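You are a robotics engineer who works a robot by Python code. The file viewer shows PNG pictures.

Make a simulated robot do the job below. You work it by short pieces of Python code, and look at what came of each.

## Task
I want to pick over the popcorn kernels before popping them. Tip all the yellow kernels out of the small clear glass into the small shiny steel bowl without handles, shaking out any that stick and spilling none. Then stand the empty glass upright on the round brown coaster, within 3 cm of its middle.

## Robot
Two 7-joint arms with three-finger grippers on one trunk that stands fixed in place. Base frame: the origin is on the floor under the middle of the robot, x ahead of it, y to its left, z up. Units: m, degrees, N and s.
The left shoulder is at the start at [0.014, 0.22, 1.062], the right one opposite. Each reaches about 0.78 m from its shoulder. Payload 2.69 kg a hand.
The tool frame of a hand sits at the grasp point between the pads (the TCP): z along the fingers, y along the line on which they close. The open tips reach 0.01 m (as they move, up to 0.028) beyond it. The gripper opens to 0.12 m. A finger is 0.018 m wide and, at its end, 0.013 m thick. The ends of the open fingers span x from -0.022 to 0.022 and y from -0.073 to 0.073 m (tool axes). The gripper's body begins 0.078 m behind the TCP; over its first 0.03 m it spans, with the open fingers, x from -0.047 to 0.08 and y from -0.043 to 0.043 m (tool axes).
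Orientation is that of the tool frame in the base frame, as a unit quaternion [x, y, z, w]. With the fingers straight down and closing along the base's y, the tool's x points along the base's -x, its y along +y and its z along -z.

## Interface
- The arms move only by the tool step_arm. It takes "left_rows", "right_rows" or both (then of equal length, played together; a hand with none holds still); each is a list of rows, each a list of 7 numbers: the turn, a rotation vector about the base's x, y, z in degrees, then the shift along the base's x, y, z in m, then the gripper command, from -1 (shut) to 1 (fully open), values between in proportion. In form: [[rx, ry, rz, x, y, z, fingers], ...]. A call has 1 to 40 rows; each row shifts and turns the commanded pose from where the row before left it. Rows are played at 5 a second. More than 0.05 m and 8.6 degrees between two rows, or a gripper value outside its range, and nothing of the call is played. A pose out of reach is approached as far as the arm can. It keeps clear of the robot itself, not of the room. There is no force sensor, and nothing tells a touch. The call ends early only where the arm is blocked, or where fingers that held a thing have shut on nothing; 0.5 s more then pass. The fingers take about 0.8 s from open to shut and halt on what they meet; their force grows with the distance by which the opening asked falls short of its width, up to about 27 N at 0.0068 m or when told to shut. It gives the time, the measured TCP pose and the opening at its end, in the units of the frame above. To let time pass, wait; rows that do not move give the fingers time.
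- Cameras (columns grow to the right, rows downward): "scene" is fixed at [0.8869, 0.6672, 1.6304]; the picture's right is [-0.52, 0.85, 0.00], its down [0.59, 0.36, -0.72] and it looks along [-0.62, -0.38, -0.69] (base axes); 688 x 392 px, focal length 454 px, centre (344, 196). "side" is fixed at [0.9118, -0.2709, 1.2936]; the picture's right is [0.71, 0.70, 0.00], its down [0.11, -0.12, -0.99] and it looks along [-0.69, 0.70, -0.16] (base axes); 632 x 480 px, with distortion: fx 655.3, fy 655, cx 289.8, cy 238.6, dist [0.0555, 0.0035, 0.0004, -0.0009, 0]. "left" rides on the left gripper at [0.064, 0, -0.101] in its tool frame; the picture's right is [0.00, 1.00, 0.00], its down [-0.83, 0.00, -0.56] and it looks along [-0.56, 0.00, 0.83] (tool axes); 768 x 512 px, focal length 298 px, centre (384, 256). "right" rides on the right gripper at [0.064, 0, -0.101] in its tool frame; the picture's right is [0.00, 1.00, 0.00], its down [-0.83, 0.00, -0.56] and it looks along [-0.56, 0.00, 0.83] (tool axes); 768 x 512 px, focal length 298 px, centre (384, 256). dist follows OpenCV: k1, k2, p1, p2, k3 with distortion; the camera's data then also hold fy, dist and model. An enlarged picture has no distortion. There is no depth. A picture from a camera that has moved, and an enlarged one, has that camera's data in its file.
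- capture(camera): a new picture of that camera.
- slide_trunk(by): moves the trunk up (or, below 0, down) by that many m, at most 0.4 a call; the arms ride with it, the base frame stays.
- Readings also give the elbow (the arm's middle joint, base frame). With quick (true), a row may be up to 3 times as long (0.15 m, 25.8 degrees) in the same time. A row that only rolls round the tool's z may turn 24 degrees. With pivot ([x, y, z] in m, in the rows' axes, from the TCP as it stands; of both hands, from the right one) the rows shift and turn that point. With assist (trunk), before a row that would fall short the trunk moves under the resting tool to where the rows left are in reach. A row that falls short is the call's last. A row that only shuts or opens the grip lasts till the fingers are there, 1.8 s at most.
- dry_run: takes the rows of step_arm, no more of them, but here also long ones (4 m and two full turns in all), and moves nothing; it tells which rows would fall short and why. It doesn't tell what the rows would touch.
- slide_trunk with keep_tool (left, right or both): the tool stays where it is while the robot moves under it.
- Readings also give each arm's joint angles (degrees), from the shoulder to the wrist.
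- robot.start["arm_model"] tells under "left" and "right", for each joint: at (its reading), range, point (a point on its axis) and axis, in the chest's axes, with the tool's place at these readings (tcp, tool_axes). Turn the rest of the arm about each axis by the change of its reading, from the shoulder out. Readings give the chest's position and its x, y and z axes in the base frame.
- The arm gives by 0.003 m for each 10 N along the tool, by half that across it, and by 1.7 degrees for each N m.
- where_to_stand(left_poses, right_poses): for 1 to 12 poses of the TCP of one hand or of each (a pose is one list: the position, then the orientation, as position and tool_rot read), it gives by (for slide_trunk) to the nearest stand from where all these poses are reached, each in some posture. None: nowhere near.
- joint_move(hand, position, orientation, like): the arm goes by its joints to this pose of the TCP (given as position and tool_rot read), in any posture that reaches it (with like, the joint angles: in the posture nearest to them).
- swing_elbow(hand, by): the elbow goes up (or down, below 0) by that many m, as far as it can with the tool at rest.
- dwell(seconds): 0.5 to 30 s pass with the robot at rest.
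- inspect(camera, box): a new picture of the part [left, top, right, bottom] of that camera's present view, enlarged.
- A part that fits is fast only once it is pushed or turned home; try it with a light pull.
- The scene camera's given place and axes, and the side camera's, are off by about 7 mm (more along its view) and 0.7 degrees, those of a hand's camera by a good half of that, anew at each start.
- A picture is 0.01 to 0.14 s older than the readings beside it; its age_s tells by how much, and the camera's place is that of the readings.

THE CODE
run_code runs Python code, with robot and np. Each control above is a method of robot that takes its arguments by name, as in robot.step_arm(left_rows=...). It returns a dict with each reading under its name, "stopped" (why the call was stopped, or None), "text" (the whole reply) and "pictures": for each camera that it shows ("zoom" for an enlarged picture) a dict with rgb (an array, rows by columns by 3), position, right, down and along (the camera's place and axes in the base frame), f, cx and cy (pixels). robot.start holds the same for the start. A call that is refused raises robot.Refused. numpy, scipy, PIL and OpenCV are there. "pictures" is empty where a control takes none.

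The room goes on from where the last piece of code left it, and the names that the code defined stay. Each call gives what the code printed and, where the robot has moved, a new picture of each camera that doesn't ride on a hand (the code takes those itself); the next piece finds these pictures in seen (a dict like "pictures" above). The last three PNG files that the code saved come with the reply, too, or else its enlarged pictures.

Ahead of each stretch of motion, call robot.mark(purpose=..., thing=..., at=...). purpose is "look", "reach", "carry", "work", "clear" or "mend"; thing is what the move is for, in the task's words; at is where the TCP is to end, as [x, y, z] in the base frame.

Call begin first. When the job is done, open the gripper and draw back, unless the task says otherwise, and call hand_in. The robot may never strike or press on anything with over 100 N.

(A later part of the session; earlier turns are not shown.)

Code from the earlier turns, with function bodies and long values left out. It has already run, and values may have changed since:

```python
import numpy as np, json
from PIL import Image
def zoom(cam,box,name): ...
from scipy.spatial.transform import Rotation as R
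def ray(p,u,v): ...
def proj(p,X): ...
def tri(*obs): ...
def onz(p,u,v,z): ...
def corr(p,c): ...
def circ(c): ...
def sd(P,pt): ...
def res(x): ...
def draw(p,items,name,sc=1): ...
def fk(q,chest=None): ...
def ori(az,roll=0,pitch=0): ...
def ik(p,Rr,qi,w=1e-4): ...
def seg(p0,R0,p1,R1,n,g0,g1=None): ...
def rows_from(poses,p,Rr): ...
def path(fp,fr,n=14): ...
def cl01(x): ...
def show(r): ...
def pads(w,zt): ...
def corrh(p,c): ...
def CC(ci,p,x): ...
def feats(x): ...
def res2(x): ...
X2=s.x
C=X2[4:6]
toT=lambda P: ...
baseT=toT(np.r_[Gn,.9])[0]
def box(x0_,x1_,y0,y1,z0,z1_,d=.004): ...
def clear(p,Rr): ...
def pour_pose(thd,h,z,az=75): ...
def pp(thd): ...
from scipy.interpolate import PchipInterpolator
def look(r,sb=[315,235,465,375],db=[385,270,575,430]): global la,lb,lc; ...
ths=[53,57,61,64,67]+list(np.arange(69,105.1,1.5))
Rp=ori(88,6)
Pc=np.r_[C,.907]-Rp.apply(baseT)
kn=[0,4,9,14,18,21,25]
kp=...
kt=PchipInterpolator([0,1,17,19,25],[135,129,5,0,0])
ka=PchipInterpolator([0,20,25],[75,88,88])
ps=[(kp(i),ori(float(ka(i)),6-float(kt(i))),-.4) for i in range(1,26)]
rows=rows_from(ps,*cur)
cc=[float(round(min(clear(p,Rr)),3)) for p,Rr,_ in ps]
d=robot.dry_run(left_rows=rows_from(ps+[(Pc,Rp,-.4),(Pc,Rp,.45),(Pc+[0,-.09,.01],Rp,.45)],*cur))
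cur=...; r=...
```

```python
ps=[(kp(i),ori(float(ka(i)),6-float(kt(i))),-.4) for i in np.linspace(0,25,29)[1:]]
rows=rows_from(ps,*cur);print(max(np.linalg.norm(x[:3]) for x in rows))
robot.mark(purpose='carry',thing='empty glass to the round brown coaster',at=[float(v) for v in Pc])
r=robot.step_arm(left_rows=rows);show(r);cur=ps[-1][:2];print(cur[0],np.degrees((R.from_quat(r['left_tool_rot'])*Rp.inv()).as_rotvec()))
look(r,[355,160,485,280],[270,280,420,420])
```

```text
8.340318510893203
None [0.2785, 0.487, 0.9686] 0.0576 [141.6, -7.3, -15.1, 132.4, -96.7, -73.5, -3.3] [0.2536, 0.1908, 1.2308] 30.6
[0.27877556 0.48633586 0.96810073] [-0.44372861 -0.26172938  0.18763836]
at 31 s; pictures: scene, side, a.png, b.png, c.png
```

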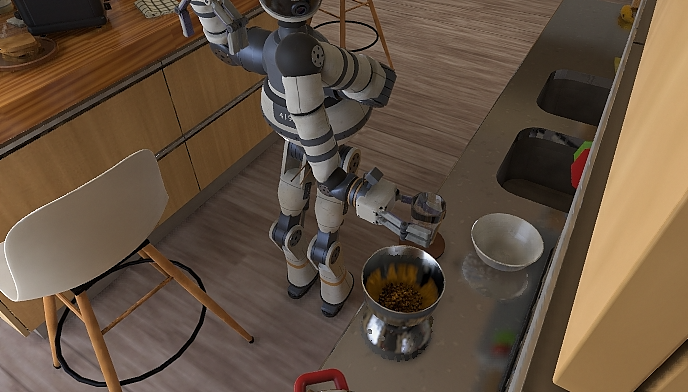

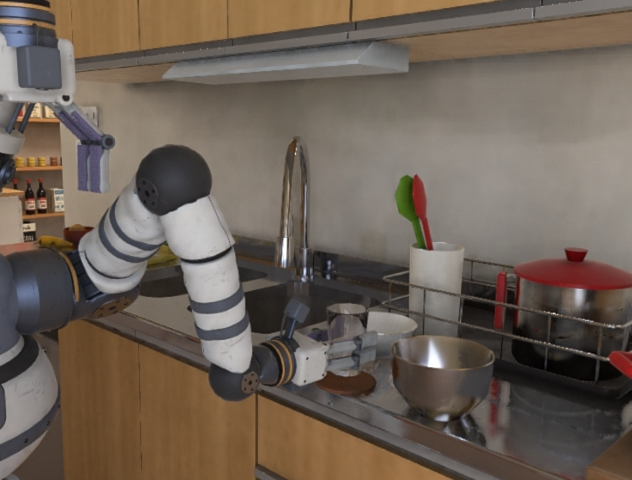

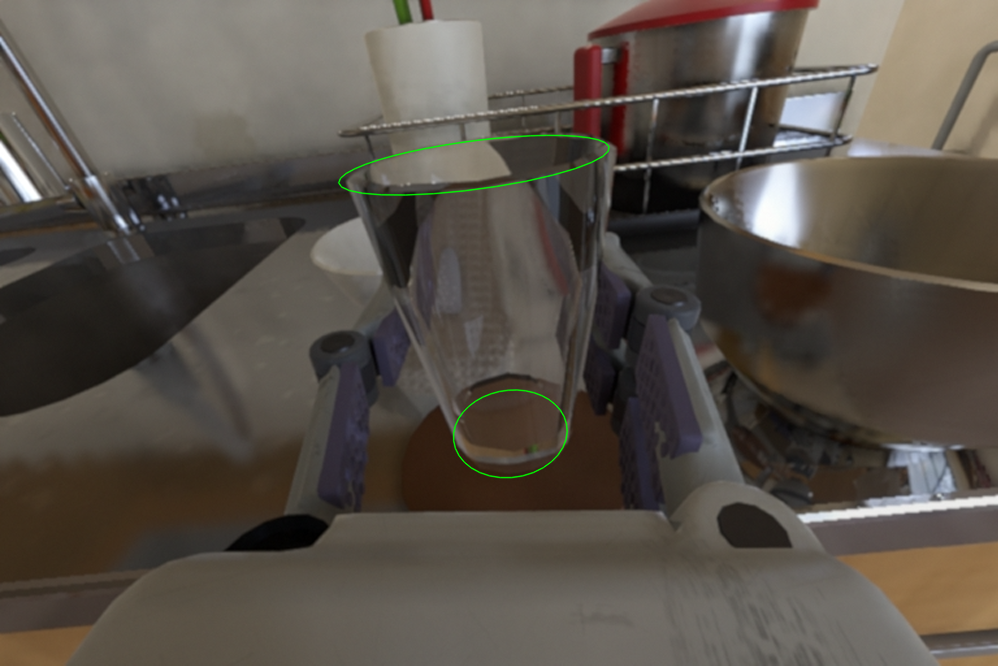

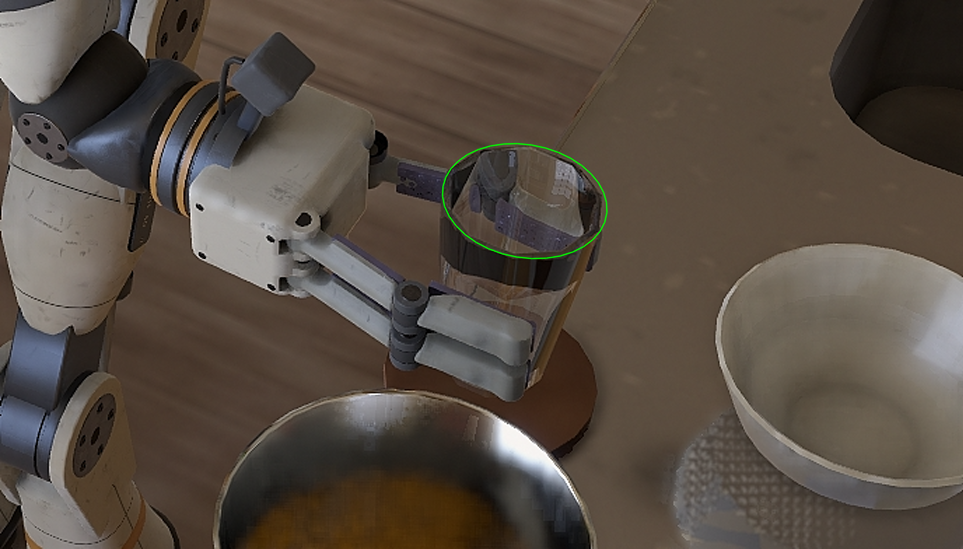

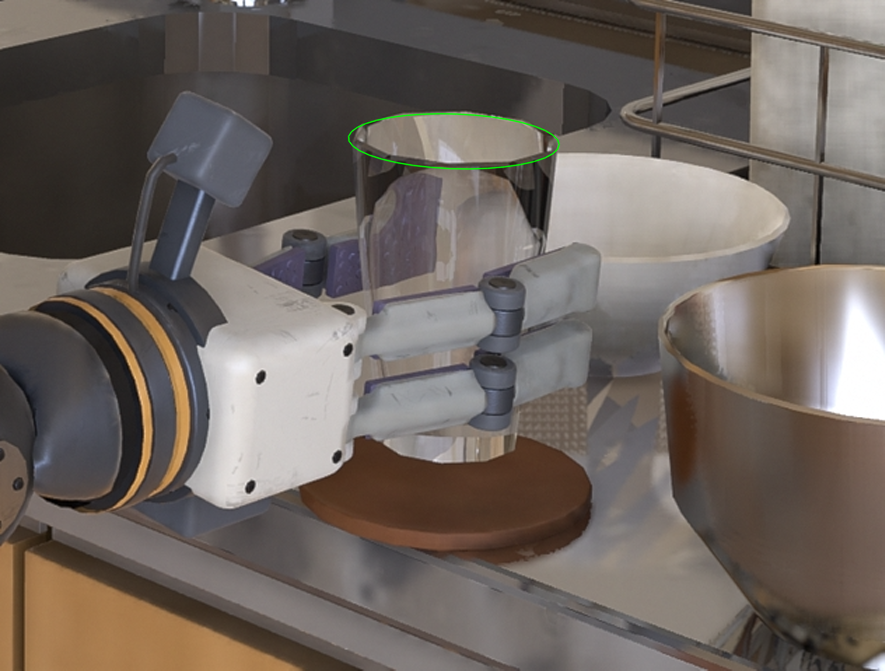

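```python
q=CC(1,lc,X2)
for z in(.917,.919,.921,.923):print(z,(proj(q,circ([C[0],C[1]+.001,z,.0225]))[:,1].max()*1.4).round(1))
print('coaster',(proj(q,circ(X2[4:8]))[:,1].max()*1.4).round(1))
p=cur[0]
ps=[(p+[0,0,-dz],Rp,-.4) for dz in(.005,.009,.012,.0135)]
robot.mark(purpose='carry',thing='empty glass to the round brown coaster',at=[float(v) for v in ps[-1][0]])
r=robot.step_arm(left_rows=rows_from(ps,*cur));show(r);cur=ps[-1][:2];print(cur[0],np.degrees((R.from_quat(r['left_tool_rot'])*Rp.inv()).as_rotvec()))
zq=zoom('side',[295,335,401,415],'a.png')
draw(CC(1,zq,X2),[(circ(X2[4:8]),(0,255,255)),(circ([C[0]+.001,C[1]+.001,X2[6],.0225]),(0,255,0))],'b.png',1.5)
```

```text
0.917 472.2
0.919 466.3
0.921 460.3
0.923 454.4
coaster 534.3
None [0.2798, 0.4894, 0.9558] 0.0576 [139.2, -6.2, -14.5, 131.5, -96.9, -74.7, -1.5] [0.2621, 0.1946, 1.2166] 31.7
[0.27877556 0.48633586 0.95460073] [-0.50511861 -0.31503098  0.13246626]
a.png (479, 632, 3) {'f': 3917.1, 'cx': -31.4, 'cy': -573.5}
at 32 s; pictures: scene, side, a.png, b.png
```

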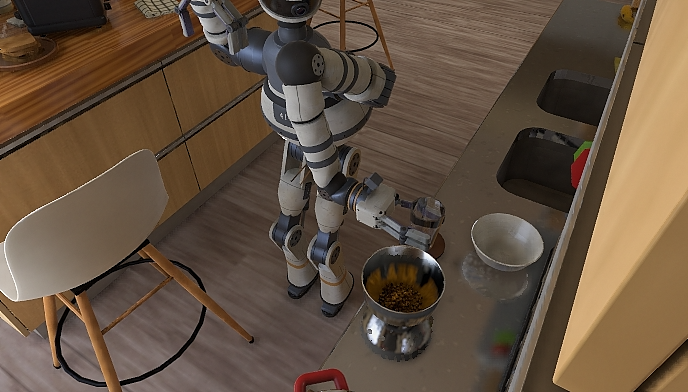

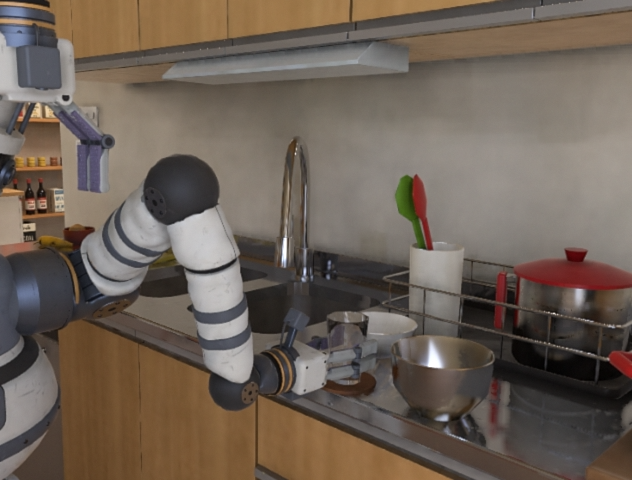

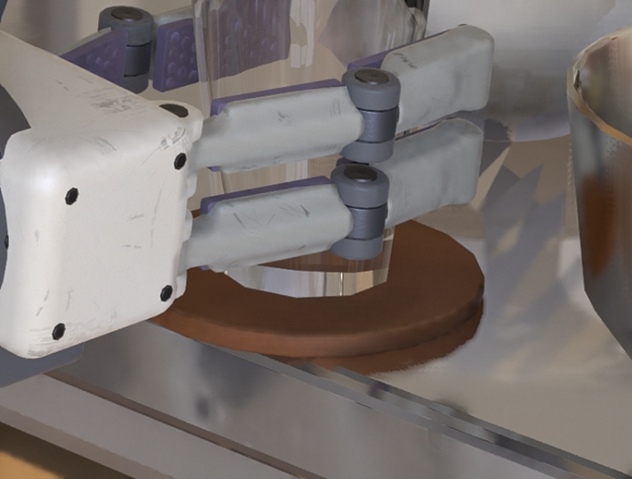

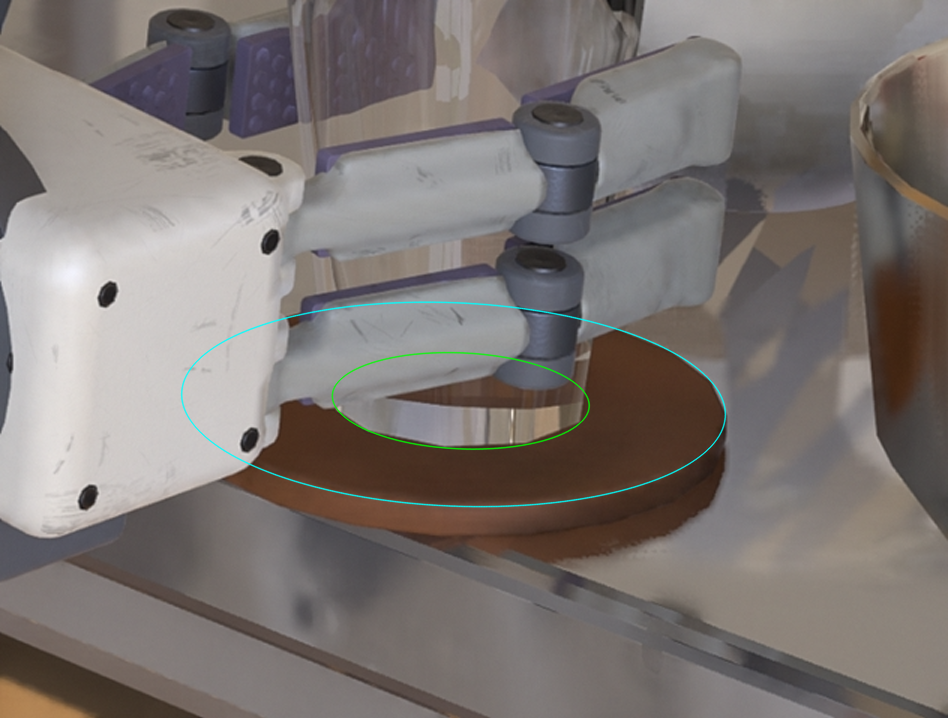

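```python
p=cur[0];zb_=Rp.as_matrix()[:,2]
ps=[(p,Rp,.05),(p,Rp,.45)]+[(p-zb_*d+[dx,0,dz],Rp,g) for d,dx,dz,g in[(.012,0,0,.45),(.035,0,.001,.45),(.06,0,.003,.45),(.085,.004,.01,.5),(.105,.014,.022,.75),(.118,.026,.035,1),(.122,.032,.042,1)]]
rows=rows_from(ps,*cur)
d=robot.dry_run(left_rows=rows);print(d['text'])
if 'every row' in d['text']:
    robot.mark(purpose='clear',thing='empty glass on the coaster',at=[float(v) for v in ps[-1][0]])
    r=robot.step_arm(left_rows=rows);show(r);cur=ps[-1][:2]
    f1=robot.capture(camera='left')['pictures']['left'];Image.fromarray(f1['rgb']).save('a.png')
    f2=zoom('scene',[270,180,570,392],'b.png');f3=zoom('side',[300,280,632,480],'c.png')
```

```text
every row is in reach
None [0.3074, 0.3629, 0.9954] 0.1202 [149.1, -8.4, 12.2, 126.4, -77.5, -94.0, -15.4] [0.228, 0.1721, 1.2556] 35.1
b.png (392, 688, 3) {'f': 839.9, 'cx': 203.5, 'cy': 29.6}
c.png (479, 632, 3) {'f': 1265.4, 'cx': -19.8, 'cy': -17.7}
at 35 s; pictures: scene, side, a.png, b.png, c.png
```

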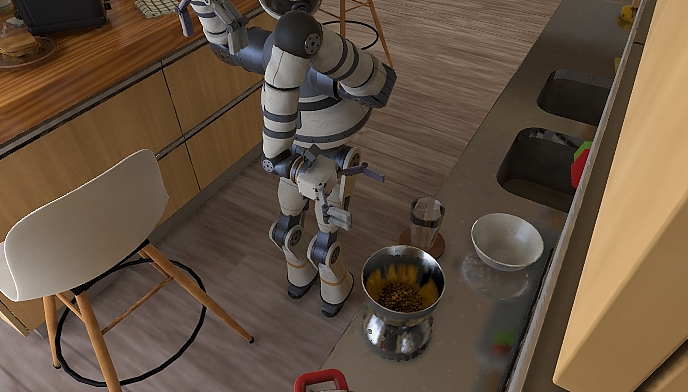

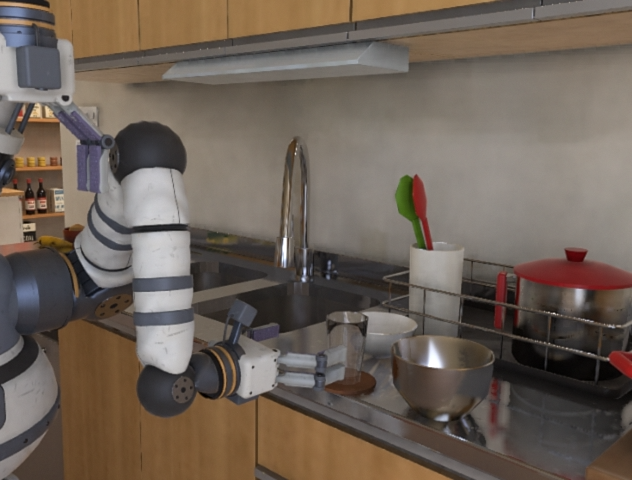

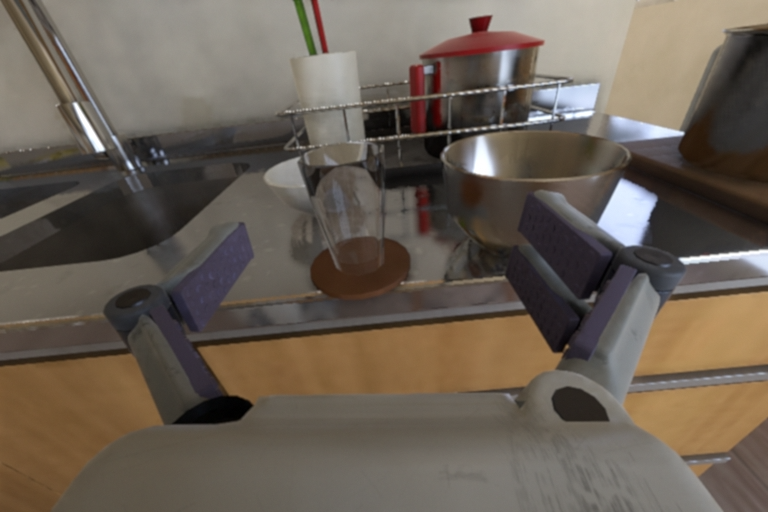

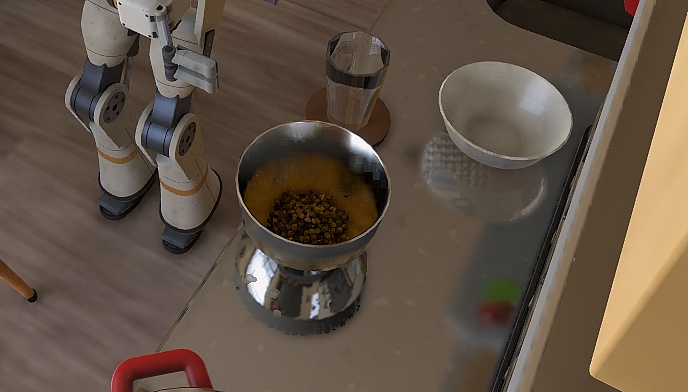

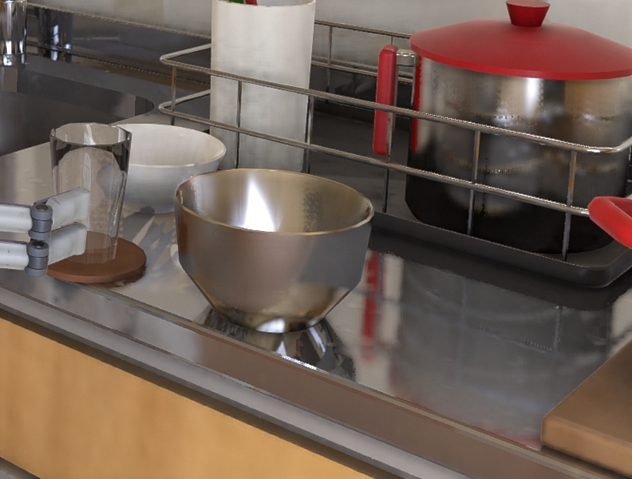

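```python
g,e=tri((CC(0,f2,X2),358,53),(CC(1,f3,X2),91,134),(CC(2,f1,X2),342,155));print(g,e,'offset',np.linalg.norm(g[:2]-C))
zoom('scene',[150,230,400,392],'a.png');zoom('left',[270,125,540,305],'b.png');
Image.fromarray(robot.capture(camera='right')['pictures']['right']['rgb']).save('c.png')
```

```text
[0.281  0.4874 1.0073] [0.0, 0.0008, 0.0008] offset 0.0008903191674285291
a.png (392, 688, 3) {'f': 1099.2, 'cx': 511.0, 'cy': -82.3}
b.png (512, 768, 3) {'f': 846.5, 'cx': 324.3, 'cy': 372.6}
at 35 s; pictures: a.png, b.png, c.png
```

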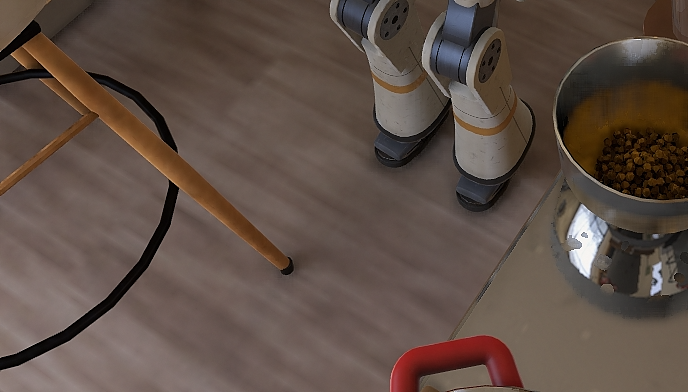

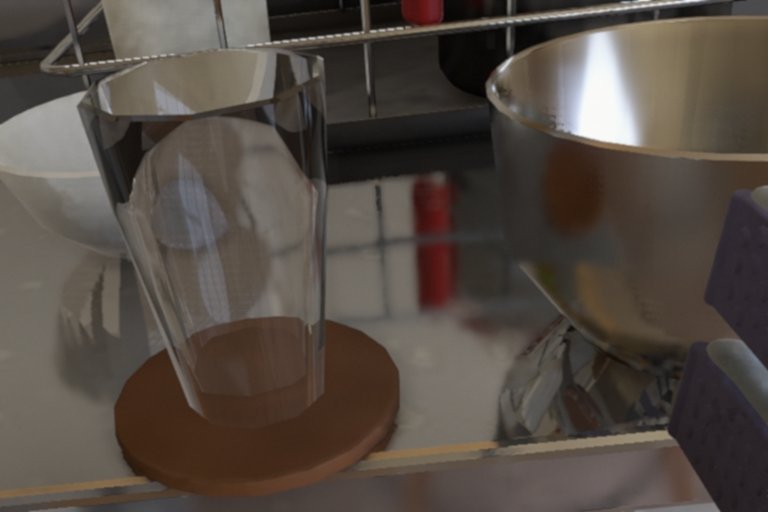

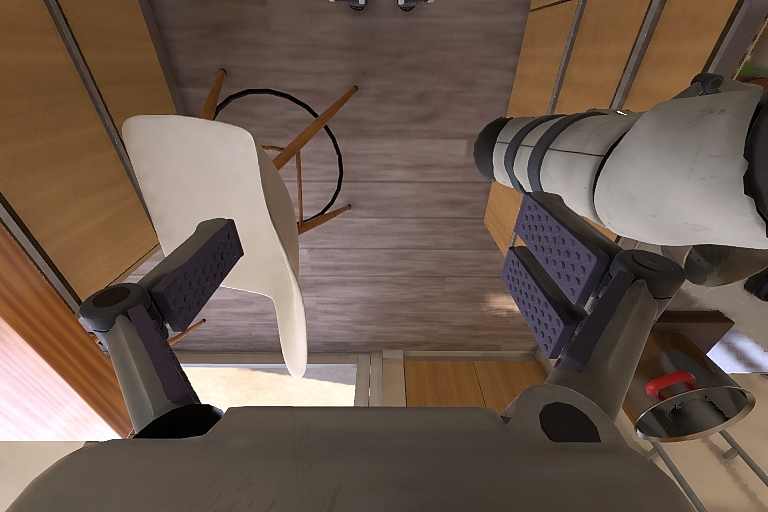

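Request:
hand_in()

```text
Handed in.
```

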